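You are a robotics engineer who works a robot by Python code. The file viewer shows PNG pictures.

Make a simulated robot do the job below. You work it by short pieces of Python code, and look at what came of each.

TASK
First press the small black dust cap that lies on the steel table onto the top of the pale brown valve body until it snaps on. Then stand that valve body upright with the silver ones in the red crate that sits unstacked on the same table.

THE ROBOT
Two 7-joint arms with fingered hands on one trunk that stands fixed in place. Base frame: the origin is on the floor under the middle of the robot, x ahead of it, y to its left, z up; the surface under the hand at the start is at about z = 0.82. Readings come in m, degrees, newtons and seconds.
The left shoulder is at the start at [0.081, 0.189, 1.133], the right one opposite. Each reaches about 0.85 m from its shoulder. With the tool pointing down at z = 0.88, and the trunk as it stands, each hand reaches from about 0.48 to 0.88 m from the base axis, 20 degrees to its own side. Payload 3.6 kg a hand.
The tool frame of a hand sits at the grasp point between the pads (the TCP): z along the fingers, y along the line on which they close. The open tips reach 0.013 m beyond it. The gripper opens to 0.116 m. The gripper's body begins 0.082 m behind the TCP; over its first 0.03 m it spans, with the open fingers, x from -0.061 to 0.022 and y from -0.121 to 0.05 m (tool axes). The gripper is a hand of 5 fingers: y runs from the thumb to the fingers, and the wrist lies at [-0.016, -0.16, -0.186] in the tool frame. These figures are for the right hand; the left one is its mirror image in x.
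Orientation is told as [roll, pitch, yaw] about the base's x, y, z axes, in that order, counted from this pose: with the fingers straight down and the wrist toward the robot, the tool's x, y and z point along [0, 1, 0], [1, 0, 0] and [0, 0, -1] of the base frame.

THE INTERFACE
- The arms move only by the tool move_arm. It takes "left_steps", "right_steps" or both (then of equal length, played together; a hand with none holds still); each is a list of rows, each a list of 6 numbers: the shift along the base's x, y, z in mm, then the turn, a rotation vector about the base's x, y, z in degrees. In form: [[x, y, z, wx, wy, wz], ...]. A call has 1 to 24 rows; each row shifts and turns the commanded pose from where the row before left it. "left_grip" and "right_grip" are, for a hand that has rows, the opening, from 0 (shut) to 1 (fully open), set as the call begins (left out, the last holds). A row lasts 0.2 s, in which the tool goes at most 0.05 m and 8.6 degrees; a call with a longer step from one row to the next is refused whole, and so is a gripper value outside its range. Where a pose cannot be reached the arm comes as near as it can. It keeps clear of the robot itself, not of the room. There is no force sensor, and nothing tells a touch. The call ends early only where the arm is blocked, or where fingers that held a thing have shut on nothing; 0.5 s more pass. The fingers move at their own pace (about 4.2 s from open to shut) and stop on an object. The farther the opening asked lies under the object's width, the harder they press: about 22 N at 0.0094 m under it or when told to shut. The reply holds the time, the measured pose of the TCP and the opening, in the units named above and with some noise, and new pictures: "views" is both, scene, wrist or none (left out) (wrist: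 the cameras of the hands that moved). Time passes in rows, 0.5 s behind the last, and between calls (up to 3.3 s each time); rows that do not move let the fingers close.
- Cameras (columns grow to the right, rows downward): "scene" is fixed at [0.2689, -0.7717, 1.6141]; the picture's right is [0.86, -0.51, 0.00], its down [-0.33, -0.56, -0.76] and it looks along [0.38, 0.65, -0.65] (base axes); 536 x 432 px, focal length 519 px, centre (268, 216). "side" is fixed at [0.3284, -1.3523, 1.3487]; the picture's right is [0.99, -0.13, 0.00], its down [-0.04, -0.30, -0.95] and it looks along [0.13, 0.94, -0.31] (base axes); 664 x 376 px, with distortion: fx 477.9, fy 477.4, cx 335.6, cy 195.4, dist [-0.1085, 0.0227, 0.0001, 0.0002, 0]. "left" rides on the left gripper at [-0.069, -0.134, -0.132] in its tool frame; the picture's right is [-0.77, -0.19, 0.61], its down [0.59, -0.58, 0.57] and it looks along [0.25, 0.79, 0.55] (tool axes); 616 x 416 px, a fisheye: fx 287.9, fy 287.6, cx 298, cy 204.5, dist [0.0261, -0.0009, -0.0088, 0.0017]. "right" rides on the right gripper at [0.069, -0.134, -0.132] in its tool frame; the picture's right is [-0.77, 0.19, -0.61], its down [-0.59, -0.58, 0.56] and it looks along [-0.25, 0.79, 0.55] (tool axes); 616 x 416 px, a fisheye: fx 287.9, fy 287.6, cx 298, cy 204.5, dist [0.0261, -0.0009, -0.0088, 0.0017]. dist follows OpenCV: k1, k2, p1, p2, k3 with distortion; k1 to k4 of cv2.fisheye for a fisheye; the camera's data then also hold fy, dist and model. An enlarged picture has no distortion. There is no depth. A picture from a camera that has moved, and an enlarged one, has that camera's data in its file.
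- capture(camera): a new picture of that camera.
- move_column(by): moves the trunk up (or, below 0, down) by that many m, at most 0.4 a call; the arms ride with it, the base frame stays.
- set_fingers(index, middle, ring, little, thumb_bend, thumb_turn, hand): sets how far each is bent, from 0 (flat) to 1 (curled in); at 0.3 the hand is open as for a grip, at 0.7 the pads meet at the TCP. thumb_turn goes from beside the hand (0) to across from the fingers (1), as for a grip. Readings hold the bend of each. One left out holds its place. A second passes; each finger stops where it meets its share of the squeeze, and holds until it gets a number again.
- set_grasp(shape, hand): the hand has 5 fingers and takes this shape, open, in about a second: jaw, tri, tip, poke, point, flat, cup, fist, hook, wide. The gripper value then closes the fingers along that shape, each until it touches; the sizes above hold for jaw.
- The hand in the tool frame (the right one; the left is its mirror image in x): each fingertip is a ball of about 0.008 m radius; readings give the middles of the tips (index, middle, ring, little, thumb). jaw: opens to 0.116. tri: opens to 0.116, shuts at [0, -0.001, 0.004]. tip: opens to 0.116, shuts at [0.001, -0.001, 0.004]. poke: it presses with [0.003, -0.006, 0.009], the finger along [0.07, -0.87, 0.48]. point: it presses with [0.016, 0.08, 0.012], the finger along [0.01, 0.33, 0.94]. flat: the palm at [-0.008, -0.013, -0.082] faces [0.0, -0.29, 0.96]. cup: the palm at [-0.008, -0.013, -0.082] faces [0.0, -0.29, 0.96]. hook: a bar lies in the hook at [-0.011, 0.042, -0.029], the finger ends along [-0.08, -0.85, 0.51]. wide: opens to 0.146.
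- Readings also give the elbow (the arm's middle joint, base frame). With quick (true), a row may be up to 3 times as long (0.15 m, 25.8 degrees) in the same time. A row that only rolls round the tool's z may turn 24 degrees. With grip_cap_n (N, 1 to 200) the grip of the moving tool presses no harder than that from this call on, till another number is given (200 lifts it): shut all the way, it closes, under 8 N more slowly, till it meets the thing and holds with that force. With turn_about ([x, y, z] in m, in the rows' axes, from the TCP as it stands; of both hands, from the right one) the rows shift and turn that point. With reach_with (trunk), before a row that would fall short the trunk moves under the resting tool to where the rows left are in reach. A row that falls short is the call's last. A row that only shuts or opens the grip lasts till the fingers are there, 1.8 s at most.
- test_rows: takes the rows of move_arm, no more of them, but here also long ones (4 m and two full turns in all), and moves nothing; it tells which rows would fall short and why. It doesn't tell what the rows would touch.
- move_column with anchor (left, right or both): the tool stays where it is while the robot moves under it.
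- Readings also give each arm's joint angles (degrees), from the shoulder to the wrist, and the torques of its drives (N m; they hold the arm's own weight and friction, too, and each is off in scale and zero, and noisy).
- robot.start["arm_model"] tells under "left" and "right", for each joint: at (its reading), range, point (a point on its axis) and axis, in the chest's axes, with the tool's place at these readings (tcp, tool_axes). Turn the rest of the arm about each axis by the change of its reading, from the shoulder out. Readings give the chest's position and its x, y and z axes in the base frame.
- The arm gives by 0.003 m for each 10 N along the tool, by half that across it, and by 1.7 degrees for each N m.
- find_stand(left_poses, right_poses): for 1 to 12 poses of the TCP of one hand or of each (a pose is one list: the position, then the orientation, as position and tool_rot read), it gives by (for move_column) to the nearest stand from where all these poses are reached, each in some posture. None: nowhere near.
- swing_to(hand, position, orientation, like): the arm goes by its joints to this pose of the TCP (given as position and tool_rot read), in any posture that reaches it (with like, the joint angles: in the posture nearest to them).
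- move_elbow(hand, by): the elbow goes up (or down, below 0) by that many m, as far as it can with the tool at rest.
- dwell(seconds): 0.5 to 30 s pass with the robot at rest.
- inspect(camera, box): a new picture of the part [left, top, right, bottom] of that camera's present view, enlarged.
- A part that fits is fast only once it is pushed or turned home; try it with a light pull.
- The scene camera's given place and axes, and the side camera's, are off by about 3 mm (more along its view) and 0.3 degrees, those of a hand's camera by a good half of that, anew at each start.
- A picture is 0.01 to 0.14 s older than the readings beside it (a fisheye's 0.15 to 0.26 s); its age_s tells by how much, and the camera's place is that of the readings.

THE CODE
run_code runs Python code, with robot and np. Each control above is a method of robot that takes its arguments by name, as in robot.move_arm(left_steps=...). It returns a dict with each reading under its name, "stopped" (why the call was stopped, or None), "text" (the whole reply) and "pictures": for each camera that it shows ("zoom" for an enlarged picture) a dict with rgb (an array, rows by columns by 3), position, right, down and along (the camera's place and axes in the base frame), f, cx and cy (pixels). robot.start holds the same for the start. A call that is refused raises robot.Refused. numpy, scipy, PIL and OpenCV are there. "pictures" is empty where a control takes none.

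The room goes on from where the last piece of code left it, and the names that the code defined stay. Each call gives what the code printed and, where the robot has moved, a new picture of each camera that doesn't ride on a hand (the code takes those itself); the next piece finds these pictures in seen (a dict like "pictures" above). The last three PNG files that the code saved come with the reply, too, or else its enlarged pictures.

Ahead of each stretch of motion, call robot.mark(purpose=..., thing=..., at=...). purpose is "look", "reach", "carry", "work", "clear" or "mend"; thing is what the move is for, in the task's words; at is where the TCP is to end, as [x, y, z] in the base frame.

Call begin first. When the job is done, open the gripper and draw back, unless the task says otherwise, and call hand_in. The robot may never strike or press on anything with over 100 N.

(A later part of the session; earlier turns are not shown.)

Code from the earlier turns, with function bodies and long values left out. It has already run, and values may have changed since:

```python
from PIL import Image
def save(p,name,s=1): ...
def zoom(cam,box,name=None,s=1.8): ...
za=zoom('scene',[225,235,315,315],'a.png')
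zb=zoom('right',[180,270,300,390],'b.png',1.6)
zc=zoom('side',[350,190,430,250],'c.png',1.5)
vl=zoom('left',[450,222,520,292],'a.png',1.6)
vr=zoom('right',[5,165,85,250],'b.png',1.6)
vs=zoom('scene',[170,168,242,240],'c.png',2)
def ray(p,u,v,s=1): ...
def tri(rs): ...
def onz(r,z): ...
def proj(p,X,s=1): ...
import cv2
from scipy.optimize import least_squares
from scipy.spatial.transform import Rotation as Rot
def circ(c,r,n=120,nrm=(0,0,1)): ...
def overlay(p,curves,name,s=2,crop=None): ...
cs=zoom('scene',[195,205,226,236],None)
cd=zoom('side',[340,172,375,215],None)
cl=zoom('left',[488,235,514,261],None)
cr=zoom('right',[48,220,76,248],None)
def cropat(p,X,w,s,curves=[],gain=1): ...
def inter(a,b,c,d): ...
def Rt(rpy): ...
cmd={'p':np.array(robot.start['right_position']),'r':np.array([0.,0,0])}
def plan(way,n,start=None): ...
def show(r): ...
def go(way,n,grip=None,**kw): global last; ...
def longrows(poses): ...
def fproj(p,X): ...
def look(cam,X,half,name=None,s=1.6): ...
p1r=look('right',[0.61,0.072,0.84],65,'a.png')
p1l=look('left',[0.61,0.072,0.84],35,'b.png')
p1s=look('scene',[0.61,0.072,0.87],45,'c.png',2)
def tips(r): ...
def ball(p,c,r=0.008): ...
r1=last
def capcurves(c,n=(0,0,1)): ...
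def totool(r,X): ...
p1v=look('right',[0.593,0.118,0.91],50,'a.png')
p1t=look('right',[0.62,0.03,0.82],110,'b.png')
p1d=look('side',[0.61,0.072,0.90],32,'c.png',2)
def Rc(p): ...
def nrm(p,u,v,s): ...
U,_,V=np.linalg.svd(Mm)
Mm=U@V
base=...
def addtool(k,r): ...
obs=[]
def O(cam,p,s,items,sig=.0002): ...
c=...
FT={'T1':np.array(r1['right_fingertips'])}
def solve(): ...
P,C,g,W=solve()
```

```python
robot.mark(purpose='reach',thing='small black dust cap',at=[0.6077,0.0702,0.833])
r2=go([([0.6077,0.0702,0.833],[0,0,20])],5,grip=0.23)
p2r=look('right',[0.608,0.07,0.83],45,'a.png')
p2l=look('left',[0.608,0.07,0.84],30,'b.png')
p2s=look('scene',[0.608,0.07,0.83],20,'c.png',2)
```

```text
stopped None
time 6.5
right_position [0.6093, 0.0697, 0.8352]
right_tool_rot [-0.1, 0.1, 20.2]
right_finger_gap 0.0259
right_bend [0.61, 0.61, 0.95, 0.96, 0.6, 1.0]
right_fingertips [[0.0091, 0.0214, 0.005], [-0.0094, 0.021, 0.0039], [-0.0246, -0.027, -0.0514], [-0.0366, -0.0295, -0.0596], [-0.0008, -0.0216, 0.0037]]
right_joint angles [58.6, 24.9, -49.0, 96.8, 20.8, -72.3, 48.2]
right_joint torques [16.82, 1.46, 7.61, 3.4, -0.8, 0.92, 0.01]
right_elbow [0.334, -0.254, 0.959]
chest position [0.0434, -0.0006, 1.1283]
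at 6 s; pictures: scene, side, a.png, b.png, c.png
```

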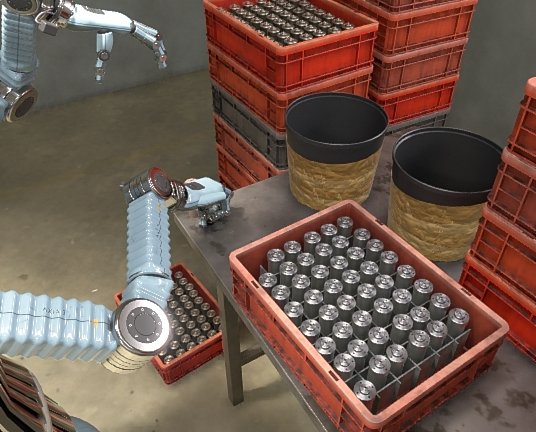

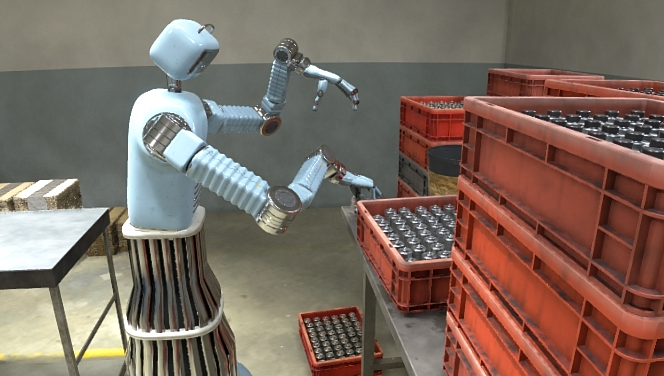

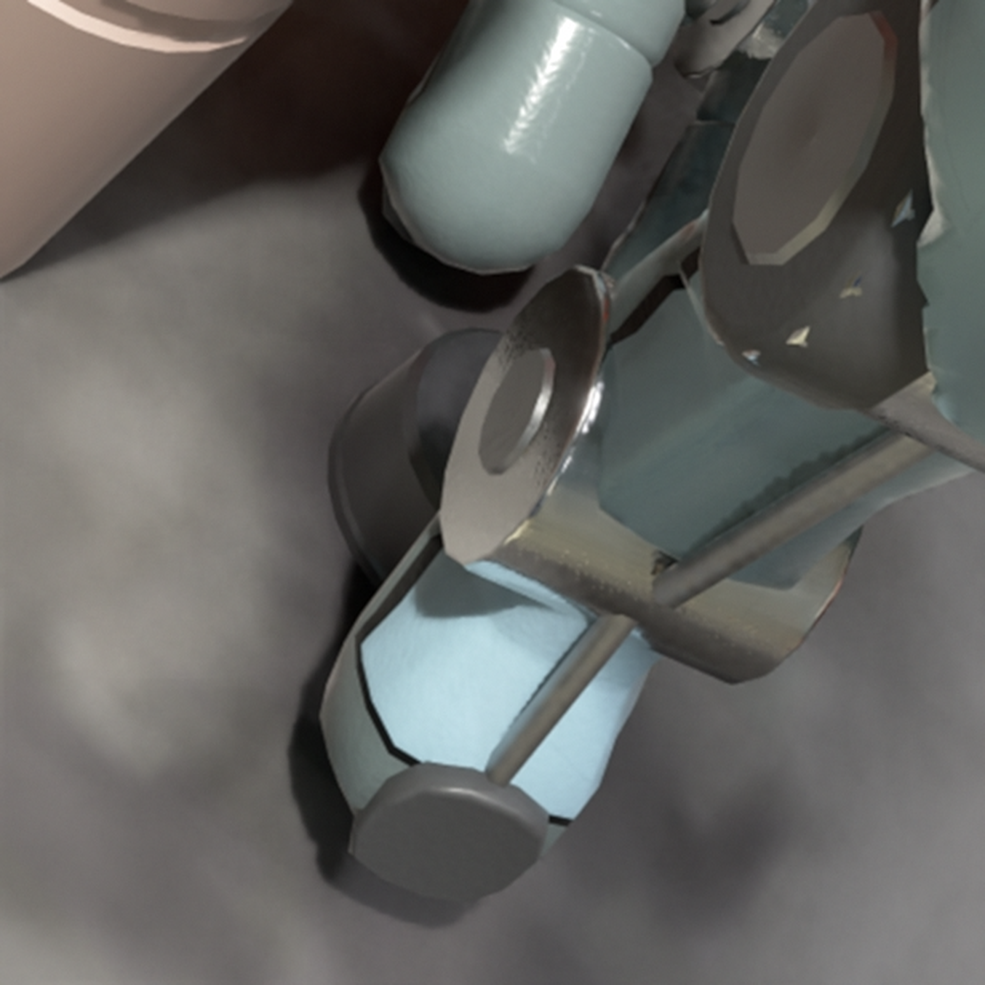

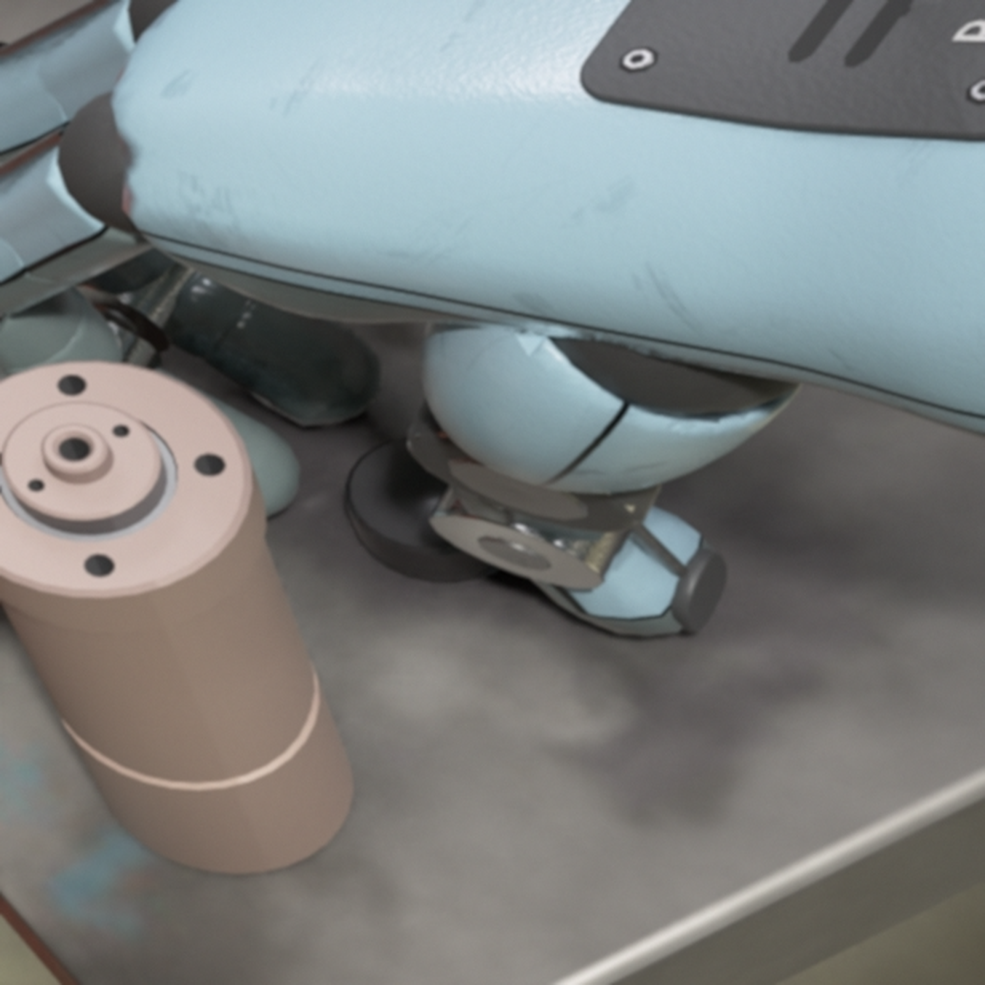

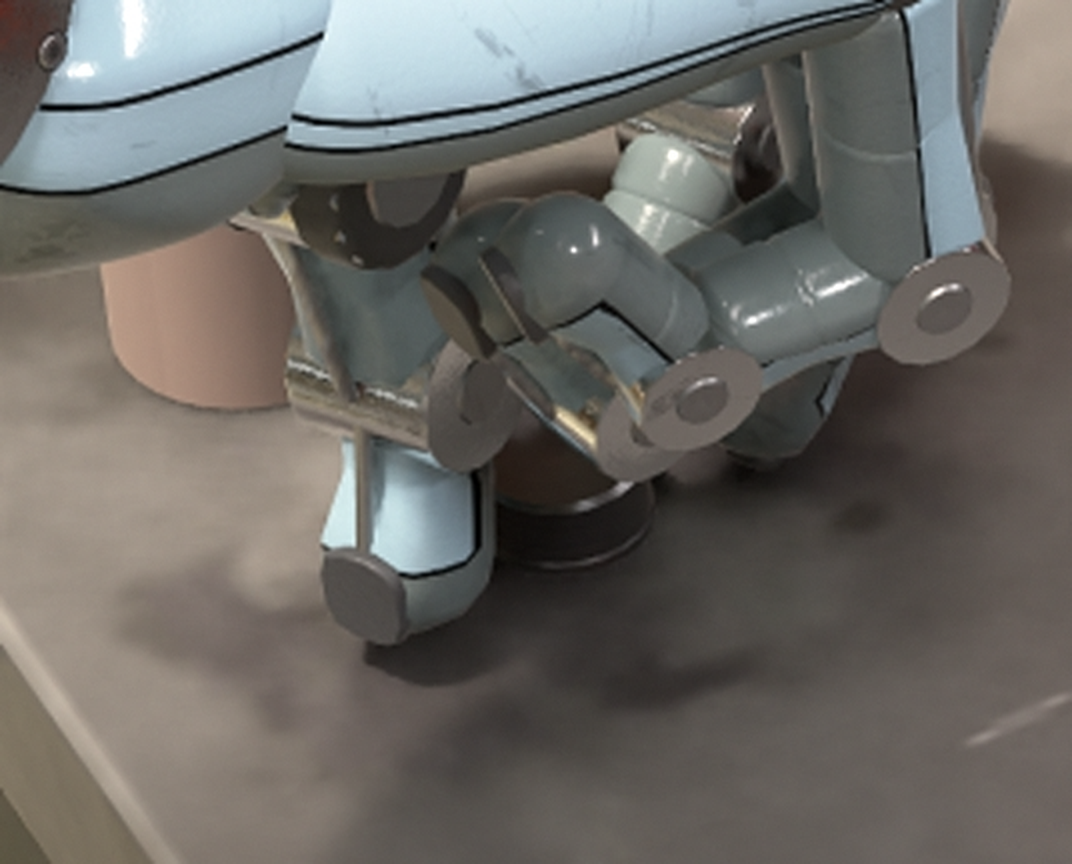

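```python
r3=go([([0.6064,0.0701,0.8317],[0,0,20])],2)
r4=robot.move_arm(right_steps=[[0]*6]*4,right_grip=0.0,grip_cap_n=12);show(r4);last=r4
p4r=look('right',[0.608,0.07,0.83],45,'a.png')
p4l=look('left',[0.608,0.07,0.84],30,'b.png')
p4s=look('scene',[0.608,0.07,0.83],20,'c.png',2)
```

```text
stopped None
time 6.9
right_position [0.6082, 0.0695, 0.8335]
right_tool_rot [-0.1, 0.0, 20.2]
right_finger_gap 0.0259
right_bend [0.61, 0.61, 0.95, 0.96, 0.6, 1.0]
right_fingertips [[0.0091, 0.0214, 0.005], [-0.0094, 0.021, 0.0039], [-0.0246, -0.027, -0.0514], [-0.0366, -0.0295, -0.0596], [-0.0008, -0.0216, 0.0037]]
right_joint angles [58.4, 25.0, -49.0, 97.0, 20.5, -72.3, 48.3]
right_joint torques [15.43, 1.65, 6.94, 3.58, -0.5, 0.66, 0.05]
right_elbow [0.3385, -0.2533, 0.9596]
chest position [0.0433, -0.0006, 1.1283]
stopped None
time 9.0
right_position [0.6081, 0.0695, 0.8343]
right_tool_rot [-0.1, 0.1, 20.3]
right_finger_gap 0.009
right_bend [0.67, 0.67, 1.0, 1.0, 0.65, 1.0]
right_fingertips [[0.0096, 0.0123, 0.0042], [-0.0096, 0.012, 0.0047], [-0.0247, -0.0282, -0.0627], [-0.0376, -0.0277, -0.0713], [-0.0009, -0.0147, 0.0035]]
right_joint angles [58.4, 25.0, -49.0, 97.0, 20.7, -72.4, 48.3]
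right_joint torques [15.78, 1.28, 7.3, 3.27, -0.68, 0.77, 0.04]
right_elbow [0.3385, -0.2533, 0.9596]
chest position [0.0433, -0.0006, 1.1283]
at 9 s; pictures: scene, side, a.png, b.png, c.png
```

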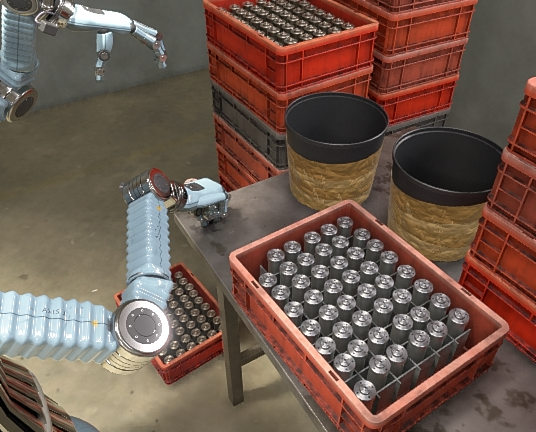

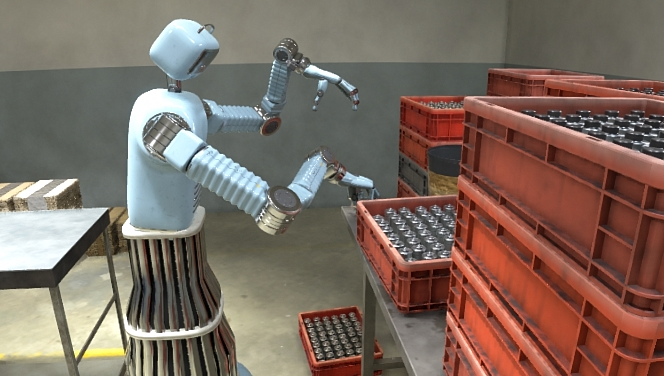

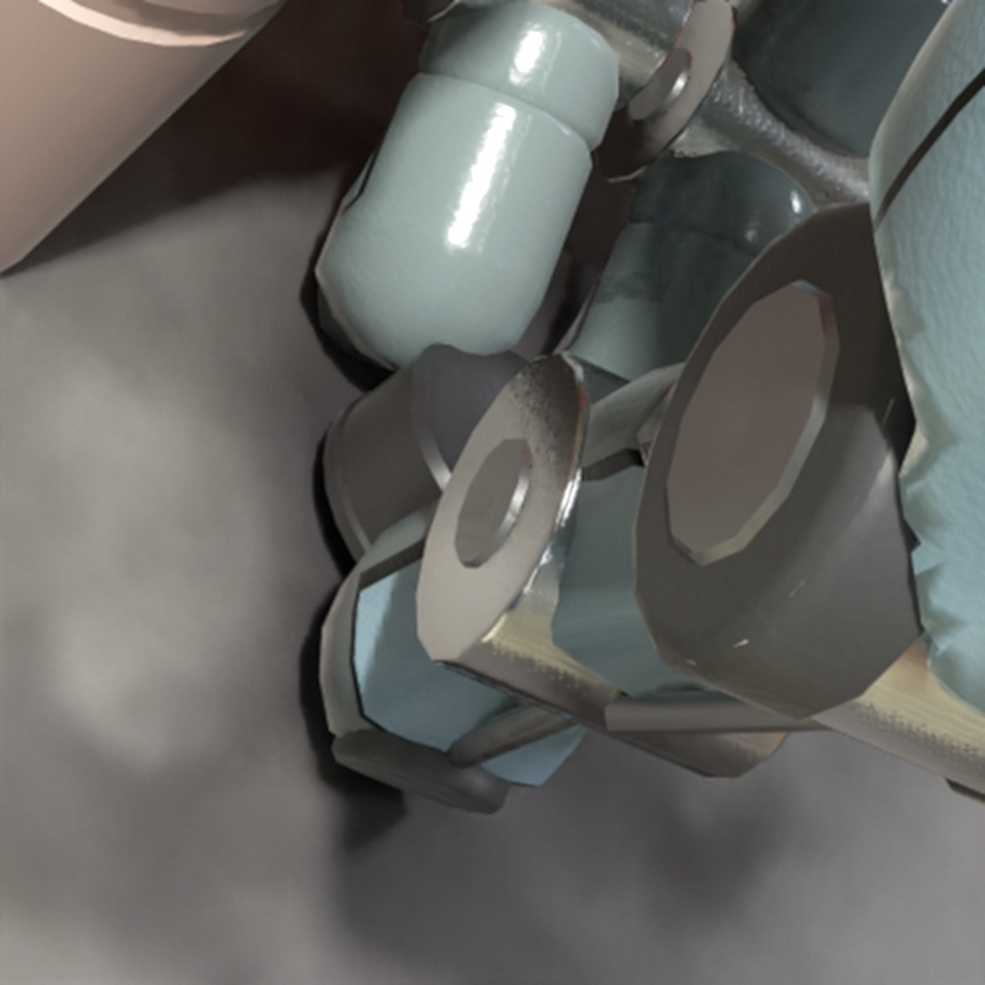

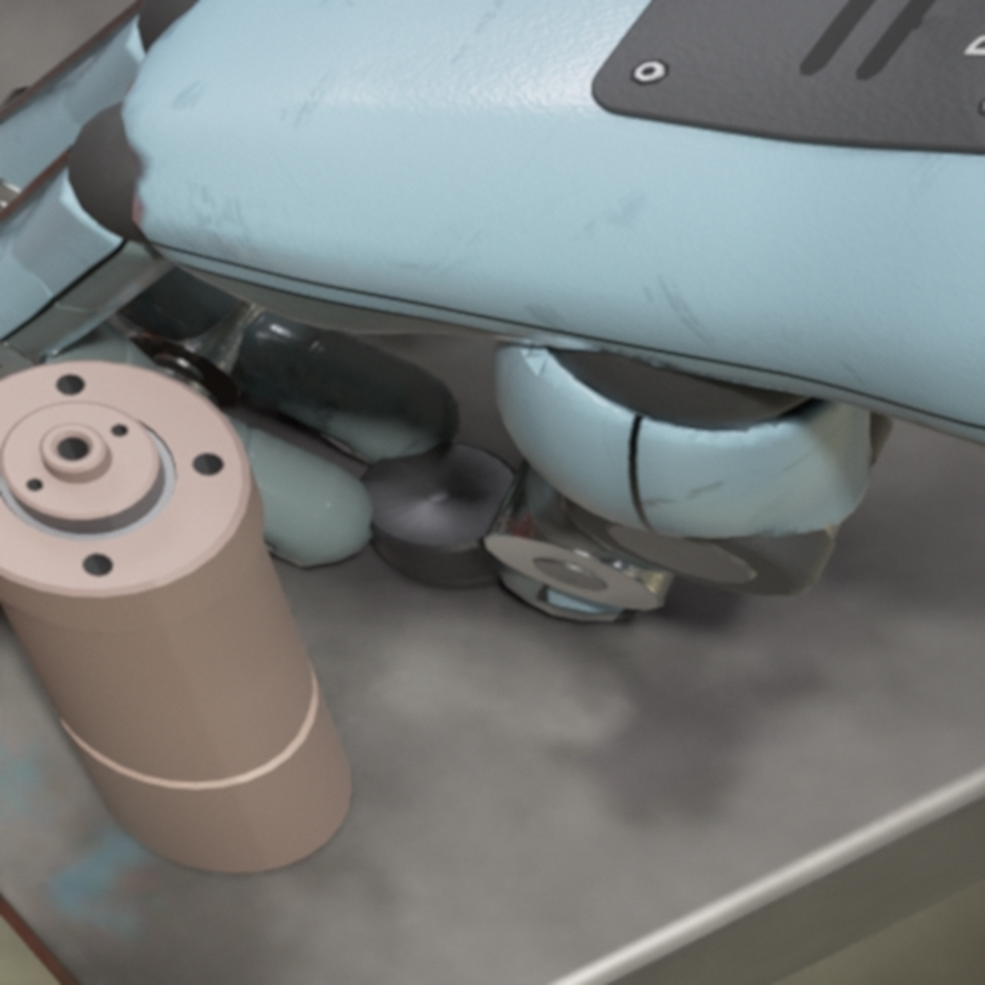

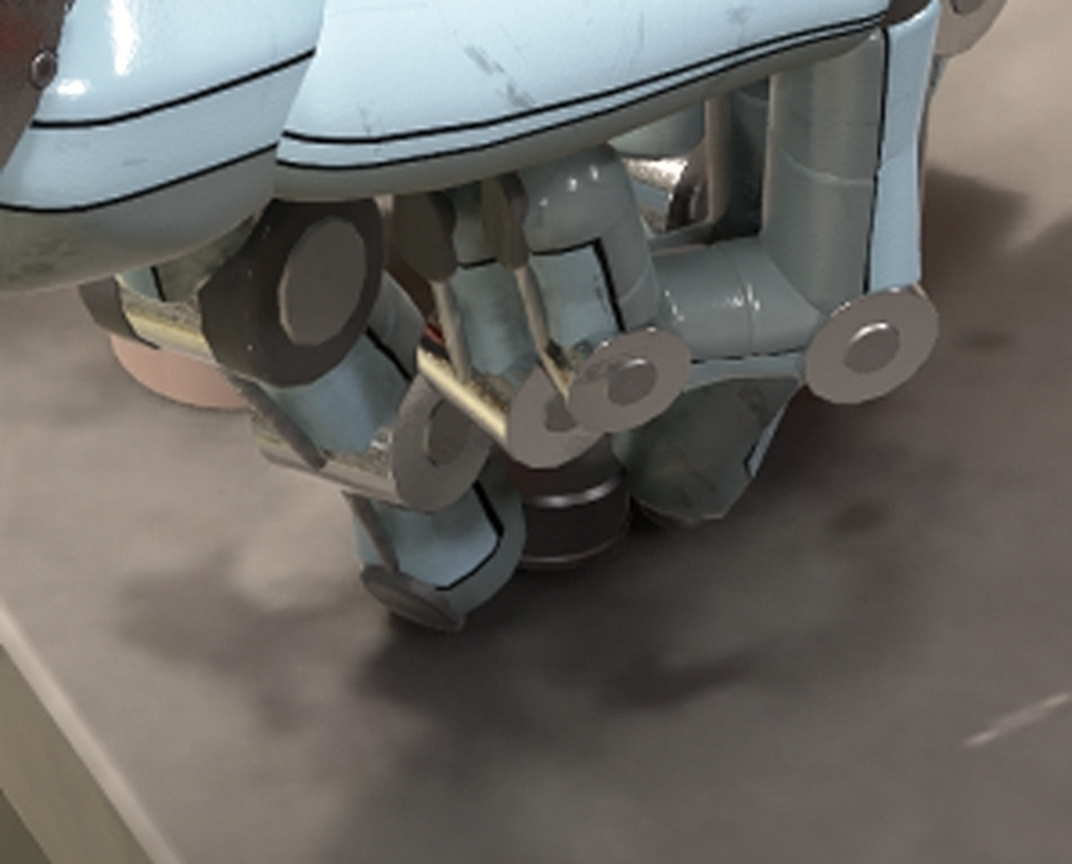

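```python
robot.mark(purpose='carry',thing='small black dust cap',at=[0.5925,0.1165,0.930])
r5=go([([0.6060,0.0712,0.905],[0,0,20]),([0.6020,0.085,0.946],[0,0,20]),([0.5925,0.1165,0.944],[0,0,20])],12)
p5r=look('right',[0.592,0.116,0.925],45,'a.png')
p5l=look('left',[0.592,0.116,0.93],25,'b.png')
p5s=look('scene',[0.592,0.116,0.925],18,None)
p5d=look('side',[0.592,0.116,0.925],12,None)
def pair(ps,pd,name):
    a=cv2.resize(np.asarray(ps['rgb']),None,fx=1.6,fy=1.6,interpolation=cv2.INTER_CUBIC)[:690,80:780]
    b=cv2.resize(np.asarray(pd['rgb']),None,fx=3,fy=3,interpolation=cv2.INTER_CUBIC)[220:910,646:1346]
    Image.fromarray(np.hstack([a,b]).astype(np.uint8)).save(name)
pair(p5s,p5d,'c.png')
```

```text
stopped None
time 11.8
right_position [0.5948, 0.1154, 0.9454]
right_tool_rot [-0.1, 0.1, 20.2]
right_finger_gap 0.0091
right_bend [0.67, 0.68, 1.0, 1.0, 0.65, 1.0]
right_fingertips [[0.0096, 0.0123, 0.0042], [-0.0087, 0.0108, 0.0046], [-0.026, -0.0252, -0.0652], [-0.0379, -0.0278, -0.0718], [-0.0009, -0.0147, 0.0035]]
right_joint angles [71.4, 20.2, -45.0, 98.9, 27.2, -87.1, 50.1]
right_joint torques [17.7, 1.72, 7.95, 2.47, -0.74, 0.87, 0.0]
right_elbow [0.3728, -0.2042, 1.0143]
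chest position [0.0434, -0.0006, 1.1283]
at 12 s; pictures: scene, side, a.png, b.png, c.png
```

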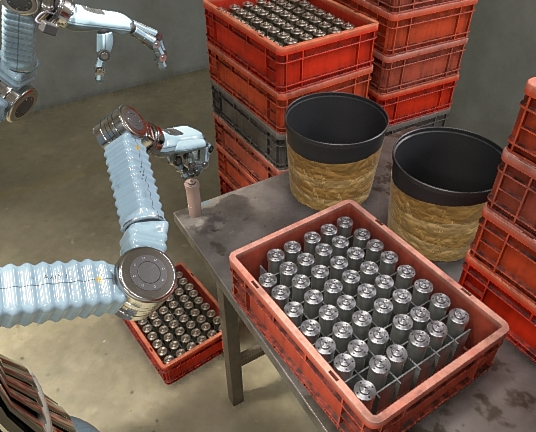

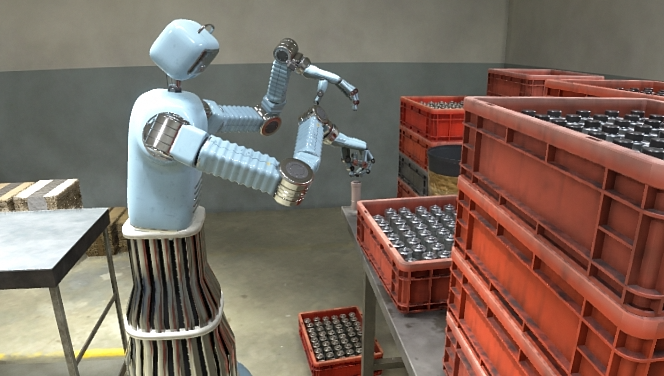

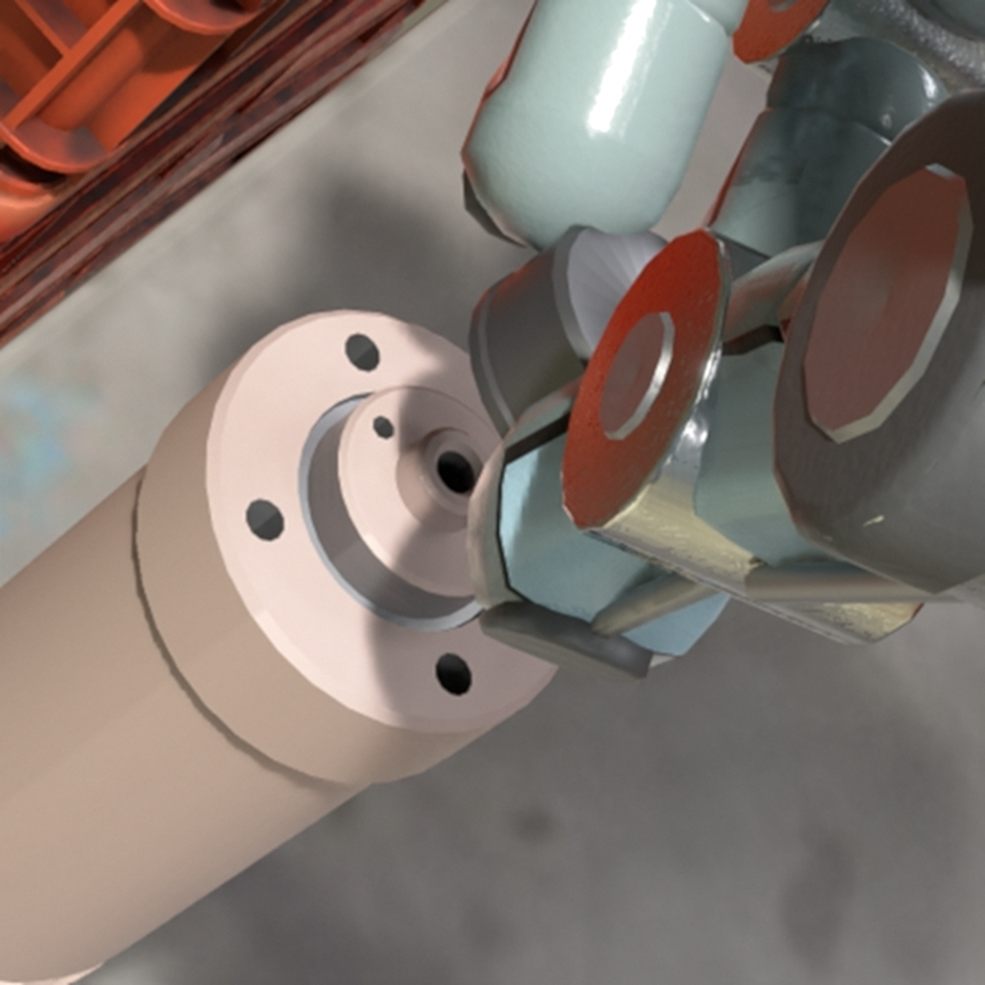

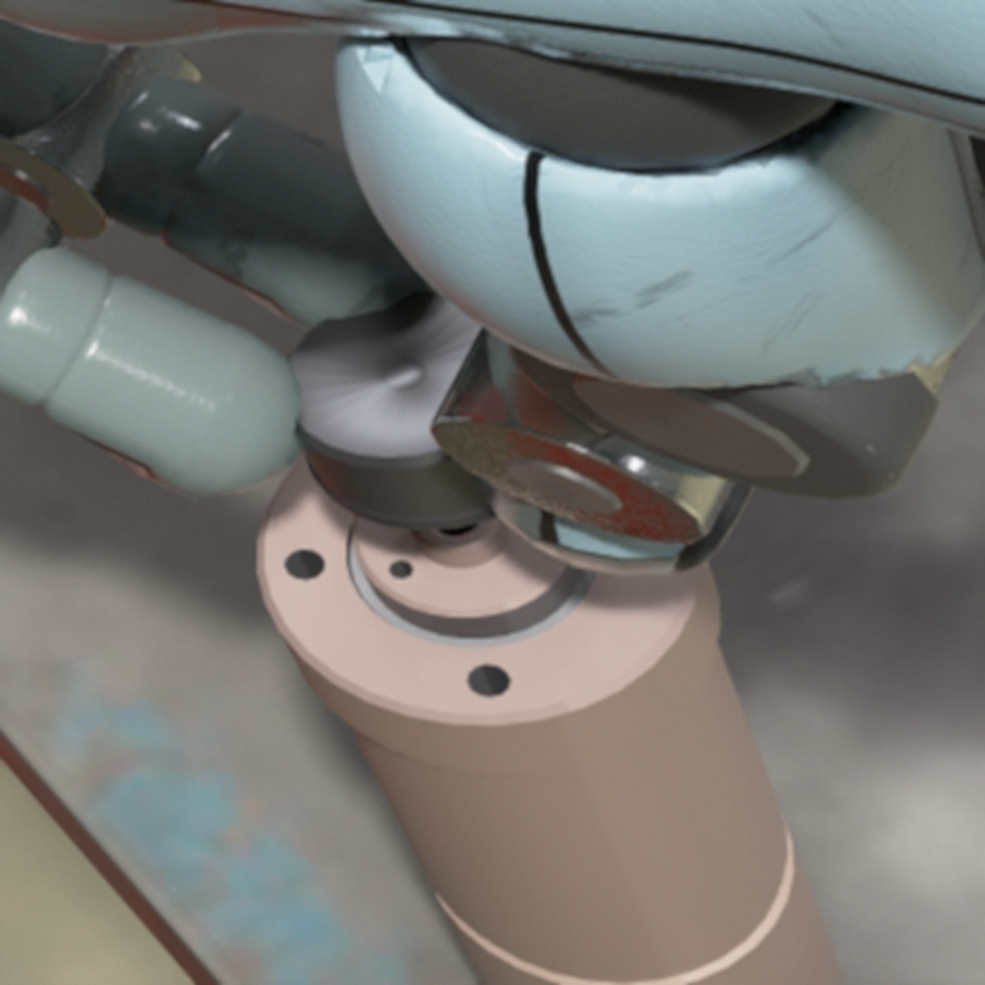

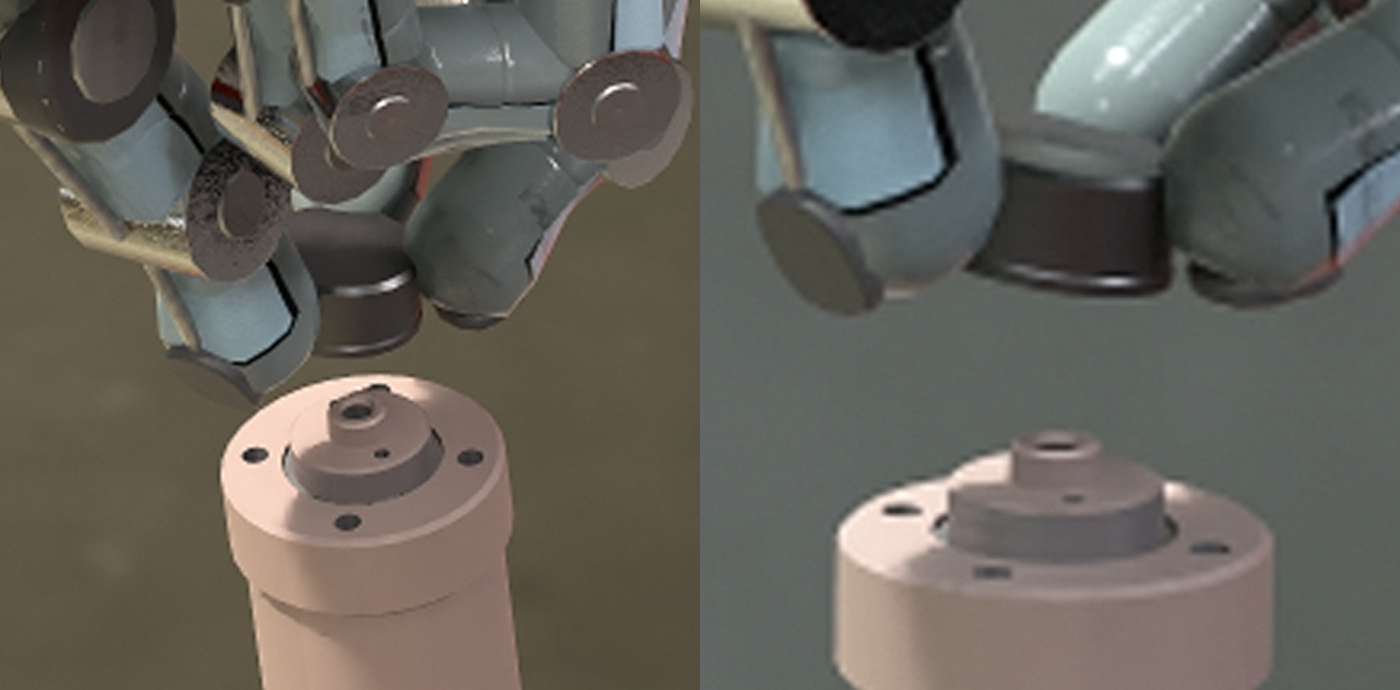

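```python
def pairuv(which,u,v):
    return ((u+80)/1.6,v/1.6) if which=='s' else ((u-700+646)/3,(v+220)/3)
addtool('T5',r5)
O('T5',p5r,1.6,[('tip',(456,471)),('h1',(363,352)),('h2',(265,520)),('h3',(453,674))],.0001)
O('L',p5l,1.6,[('h1',(304,564)),('h2',(489,680))])
O('S',p5s,1,[(k,pairuv('s',*q)) for k,q in (('tip',(356,411)),('h2',(255,455)),('h3',(348,522)),('h0',(470,457)))])
O('D',p5d,1,[(k,pairuv('d',*q)) for k,q in (('tip',(1056,444)),('h2',(901,510)),('h3',(992,572)),('h0',(1210,548)))])
P,C,g,W=solve()
def fixed(p,cam):
    o,R=C[cam];q=dict(p);q.update(position=o,right=R[:,0],down=R[:,1],along=R[:,2]);return q
def capfit(E,x0):
    RH={'b':(.0099,0.0002),'c':(.00955,.0081),'t':(.0089,.0088)}
    def res(x):
        n=np.array([x[3],x[4],1]);n/=np.linalg.norm(n);out=[]
        for p,k,pts in E:
            r,h=RH[k];uv=proj(p,circ(x[:3]+n*h,r,720,n))
            sc=p['f']/np.dot(x[:3]-p['position'],p['along'])/1000
            for q in pts:
                i=np.argmin(np.linalg.norm(uv-q,axis=1));t=uv[(i+1)%720]-uv[i-1];t/=np.linalg.norm(t)
                d=np.array(q)-uv[i];out.append((t[0]*d[1]-t[1]*d[0])/sc)
        return np.array(out)
    s=least_squares(res,x0,x_scale=[.001,.001,.001,.05,.05],diff_step=1e-5);print(s.x,np.degrees(np.arctan(s.x[3:])),'rms mm',np.sqrt(np.mean(s.fun**2)));return s.x
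qr,ql,qs,qd=fixed(p5r,'T5'),fixed(p5l,'L'),fixed(p5s,'S'),fixed(p5d,'D')
d16=lambda L:[(u/1.6,v/1.6) for u,v in L]
E=[(qr,'b',d16([(470,335),(477,385),(497,428)])),(qr,'t',d16([(568,265),(573,305),(590,345)])),(qr,'c',d16([(552,275),(560,320),(580,360)])),
(ql,'t',d16([(330,445),(385,458),(430,454)])),(ql,'b',d16([(360,515),(420,528),(480,521)])),
(qs,'b',[pairuv('s',*q) for q in ((320,356),(355,359),(400,345))]),(qs,'t',[pairuv('s',*q) for q in ((310,209),(345,289),(385,279),(385,216))]),
(qd,'b',[pairuv('d',*q) for q in ((975,273),(1030,290),(1100,298),(1155,294))]),(qd,'t',[pairuv('d',*q) for q in ((1020,113),(1080,121),(1140,139),(1030,158),(1100,170))])]
xc=capfit(E,np.array([.594,.116,.933,.1,.01]))
n=np.array([xc[3],xc[4],1]);n/=np.linalg.norm(n)
cv=[circ(xc[:3],.0099,60,n),circ(xc[:3]+n*.0088,.0089,60,n),circ([g[0],g[1],g[2]+g[3]],.0161,90)]
ims=[cropat(q,xc[:3],500,s,cv) for q,s in ((qr,1.6),(ql,1.6),(qs,2),(qd,3))]
Image.fromarray(np.vstack([np.hstack(ims[:2]),np.hstack(ims[2:])])).save('a.png')
print('cap bottom rel TCP',xc[:3]-P['T5'][0],P['T5'][0])
```

```text
rms 0.570912968135599 max 3.546761697498936
{'L': [-0.69, -0.33, -0.53, 0.02, 0.1, -0.1], 'S': [0.34, 0.3, 0.18, 0.59, 0.93, -0.88], 'D': [-0.15, -0.9, 0.54, 0.03, 0.55, -0.39], 'M': [0.25, -0.0, -0.06, -0.82, -0.55, 0.23], 'T0': [-0.12, 0.1, 0.24, 0.08, -0.25, 0.04], 'T1': [3.55, 2.08, 0.95, 0.02, -0.44, -0.29], 'T5': [-2.44, -2.09, -1.29, -0.3, 0.27, 0.13]}
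vx,vy,zt,hf,ht,rh,ph,cx,cy,hc [ 0.5929  0.1167  0.822   0.0918  0.0983  0.0126 -0.5625  0.609   0.0708  0.0087]
[0.0009 0.0006 0.0011 0.0002 0.0002 0.     0.0038 0.001  0.0006 0.0002]
[0.5919 0.1153 0.9354 0.1612 0.0137] [9.1565 0.7843] rms mm 0.31838399581492405
origin 335 150 scale 1.6
origin 182 186 scale 1.6
origin 275 143 scale 2
origin 743 227 scale 3
cap bottom rel TCP [-0.0022  0.0005 -0.0096] [0.5941 0.1148 0.945 ]
at 12 s; pictures: a.png
```

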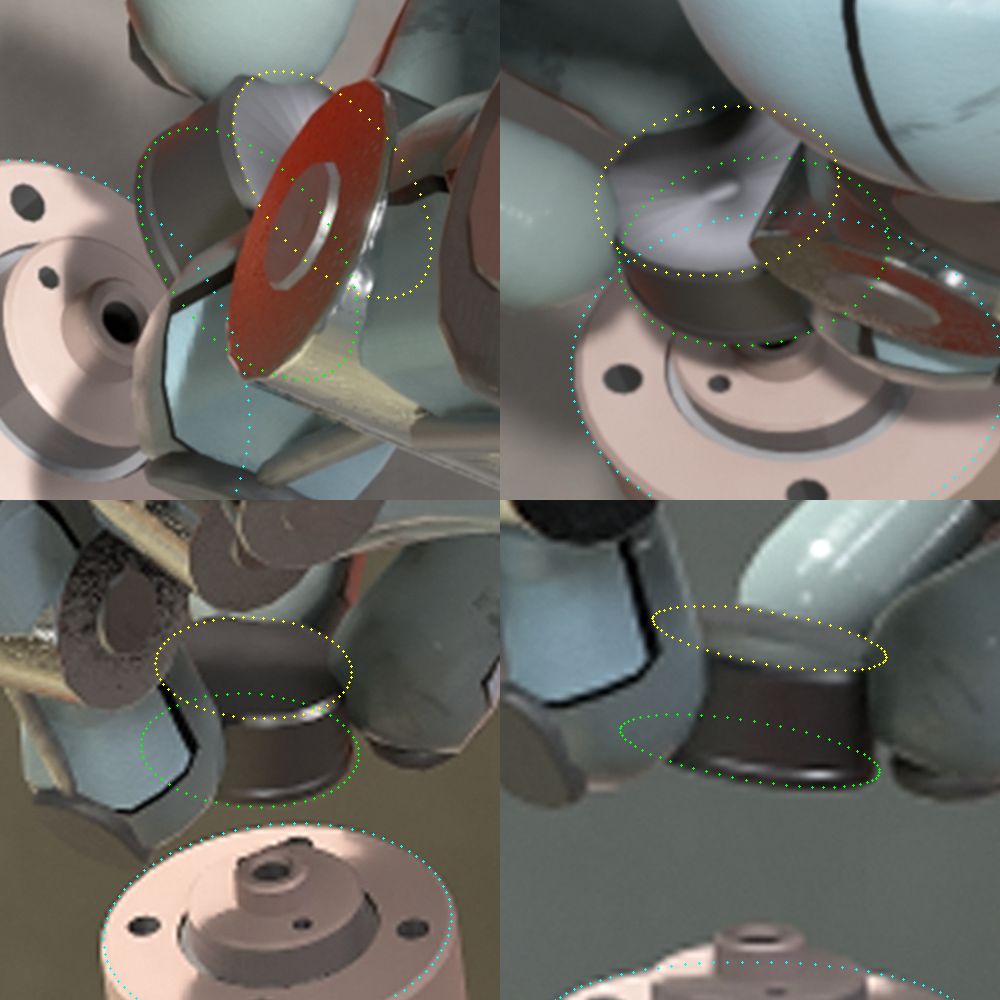

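```python
def rpy_after(w):
    return (Rot.from_rotvec(w,degrees=True)*Rot.from_euler('xyz',cmd['r'],degrees=True)).as_euler('xyz',degrees=True)
tgt=cmd['p']+[0.0004,0.0011,-0.0162]
robot.mark(purpose='carry',thing='small black dust cap',at=[float(x) for x in tgt])
r6=go([(tgt,rpy_after([0.5,-6,0]))],6)
def views(X=[0.592,0.116,0.920]):
    a=look('right',X,35,'a.png');b=look('left',X,25,'b.png');c=look('scene',X,18,None);d=look('side',X,12,None);pair(c,d,'c.png');return a,b,c,d
p6=views()
```

```text
stopped None
time 13.3
right_position [0.594, 0.1166, 0.9297]
right_tool_rot [-1.6, -5.6, 20.3]
right_finger_gap 0.0093
right_bend [0.67, 0.68, 1.0, 1.0, 0.65, 1.0]
right_fingertips [[0.0106, 0.0105, 0.0035], [-0.0099, 0.01, 0.0035], [-0.026, -0.0252, -0.0652], [-0.0379, -0.0278, -0.0718], [-0.0003, -0.016, 0.0041]]
right_joint angles [68.2, 21.3, -49.2, 102.6, 19.3, -83.3, 53.5]
right_joint torques [16.96, 1.22, 7.96, 2.66, -0.99, 0.77, 0.08]
right_elbow [0.3637, -0.2192, 0.9968]
chest position [0.0434, -0.0005, 1.1281]
at 13 s; pictures: scene, side, a.png, b.png, c.png
```

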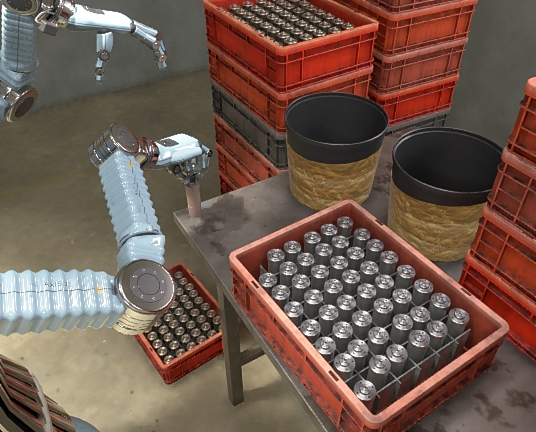

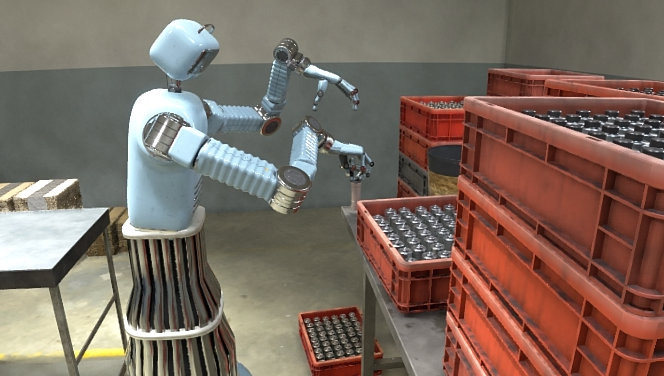

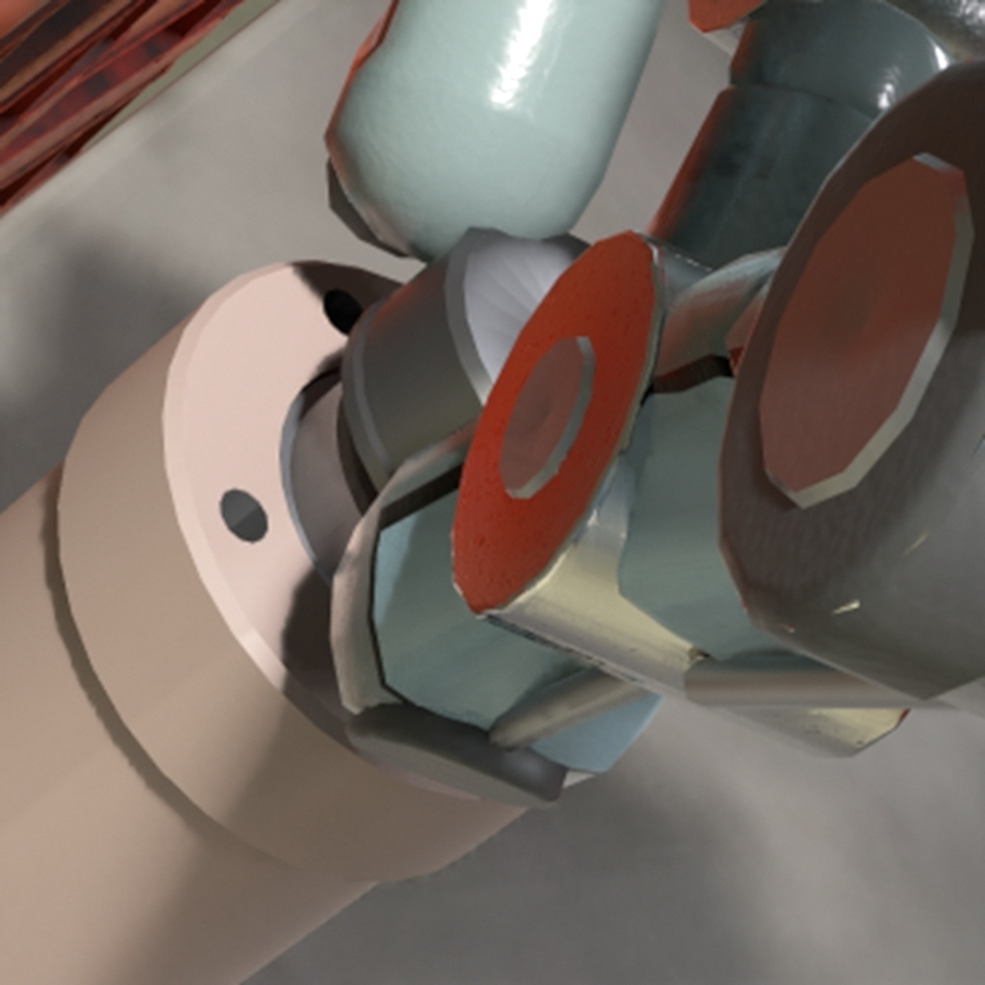

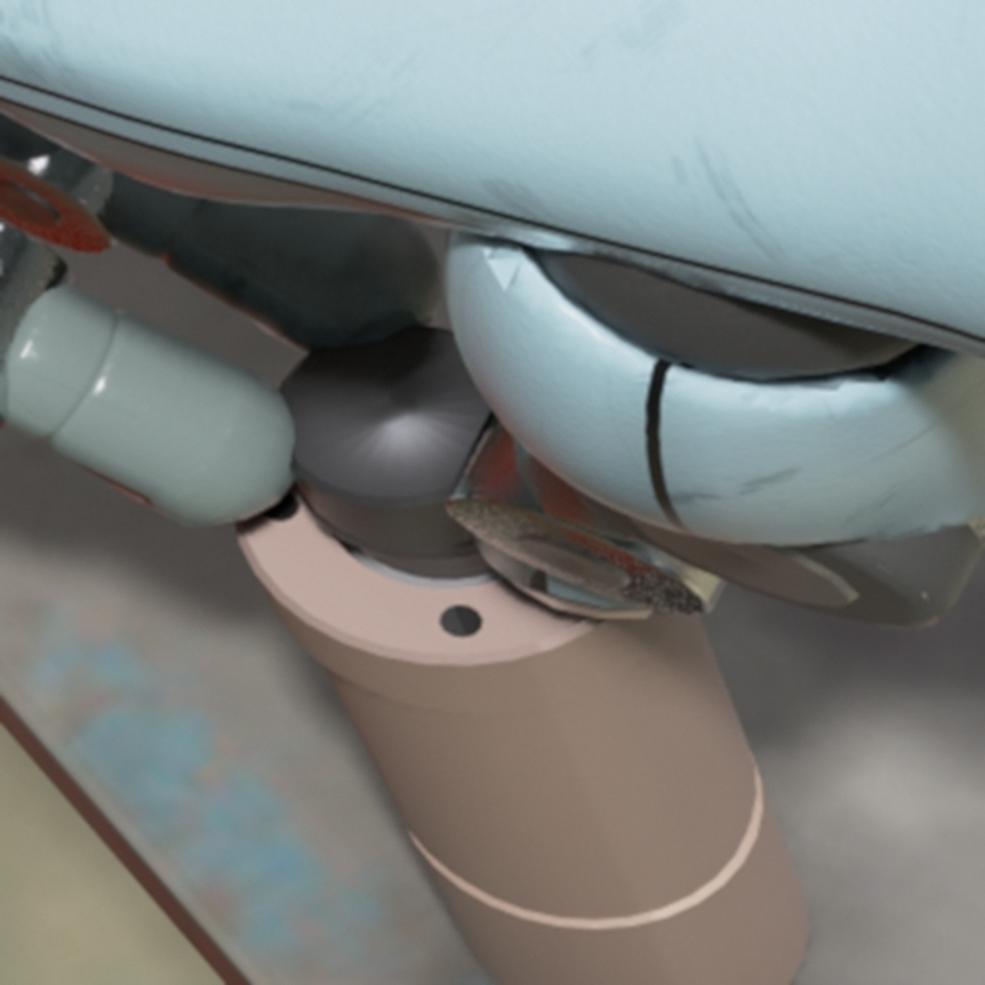

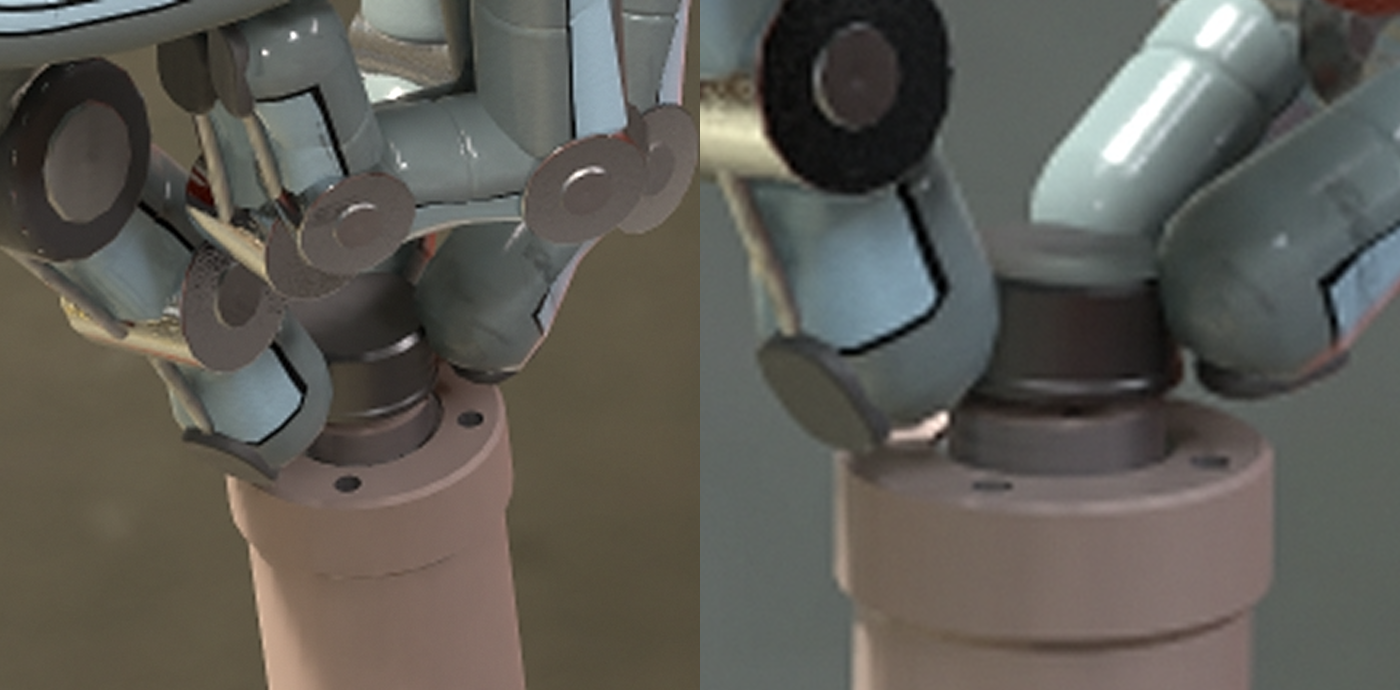

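```python
def hole(i): a=g[6]+i*np.pi/2; return np.array([g[0]+g[5]*np.cos(a),g[1]+g[5]*np.sin(a),g[2]+g[3]])
def anchored(p,cam,hs,r=None):
    if r is not None:
        Rr=Rt(r['right_tool_rot']);C[cam]=(np.array(r['right_position'])+Rr@P['M'][0],Rr@P['M'][1])
    q=fixed(p,cam);d=np.array([np.array(uv)-proj(q,hole(i))[0] for i,uv in hs]);print(cam,d.round(1).tolist());d=d.mean(0)
    q['cx']+=d[0];q['cy']+=d[1];return q
qr=anchored(p6[0],'X',[(2,(244/1.6,515/1.6)),(1,(344/1.6,311/1.6))],r6)
ql=anchored(p6[1],'L',[(2,(461/1.6,621/1.6))])
qs=anchored(p6[2],'S',[(3,pairuv('s',348,484)),(0,pairuv('s',470,419))])
qd=anchored(p6[3],'D',[(3,pairuv('d',992,486)),(0,pairuv('d',1210,461))])
E=[(qr,'b',d16([(339,385),(350,440),(375,487),(352,332)])),(qr,'t',d16([(466,275),(470,325),(490,378)])),(qr,'c',d16([(445,285),(452,340),(475,395)])),
(ql,'t',d16([(320,480),(380,498),(430,496)])),(ql,'b',d16([(345,543),(410,559),(470,555)])),
(qs,'b',[pairuv('s',*q) for q in ((335,424),(370,424),(415,405))]),(qs,'t',[pairuv('s',*q) for q in ((340,359),(375,353),(405,337))]),
(qd,'b',[pairuv('d',*q) for q in ((975,397),(1030,405),(1100,405),(1160,396))]),(qd,'t',[pairuv('d',*q) for q in ((1020,224),(1080,225),(1140,233),(1030,275),(1100,278))])]
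xc=capfit(E,np.array([.593,.116,.92,.05,.01]))
print('offset mm',1000*(xc[:3]-[g[0],g[1],g[2]+g[3]]))
n=np.array([xc[3],xc[4],1]);n/=np.linalg.norm(n)
cv=[circ(xc[:3],.0099,60,n),circ(xc[:3]+n*.0088,.0089,60,n),circ([g[0],g[1],g[2]+g[3]],.0161,90)]
ims=[cropat(q,xc[:3],500,s,cv,1.4) for q,s in ((qr,1.6),(ql,1.6),(qs,2),(qd,3))]
Image.fromarray(np.vstack([np.hstack(ims[:2]),np.hstack(ims[2:])])).save('a.png')
```

```text
X [[-2.2, 1.4], [-1.8, -0.5]]
L [[1.6, 0.2]]
S [[0.5, 0.4], [0.1, 0.1]]
D [[0.3, 0.4], [0.5, 0.0]]
[ 0.5929  0.117   0.9197  0.0565 -0.0077] [ 3.2312 -0.4409] rms mm 0.33408133185054323
offset mm [0.0331 0.2931 6.0294]
origin 230 202 scale 1.6
origin 174 214 scale 1.6
origin 295 218 scale 2
origin 752 335 scale 3
at 13 s; pictures: a.png
```

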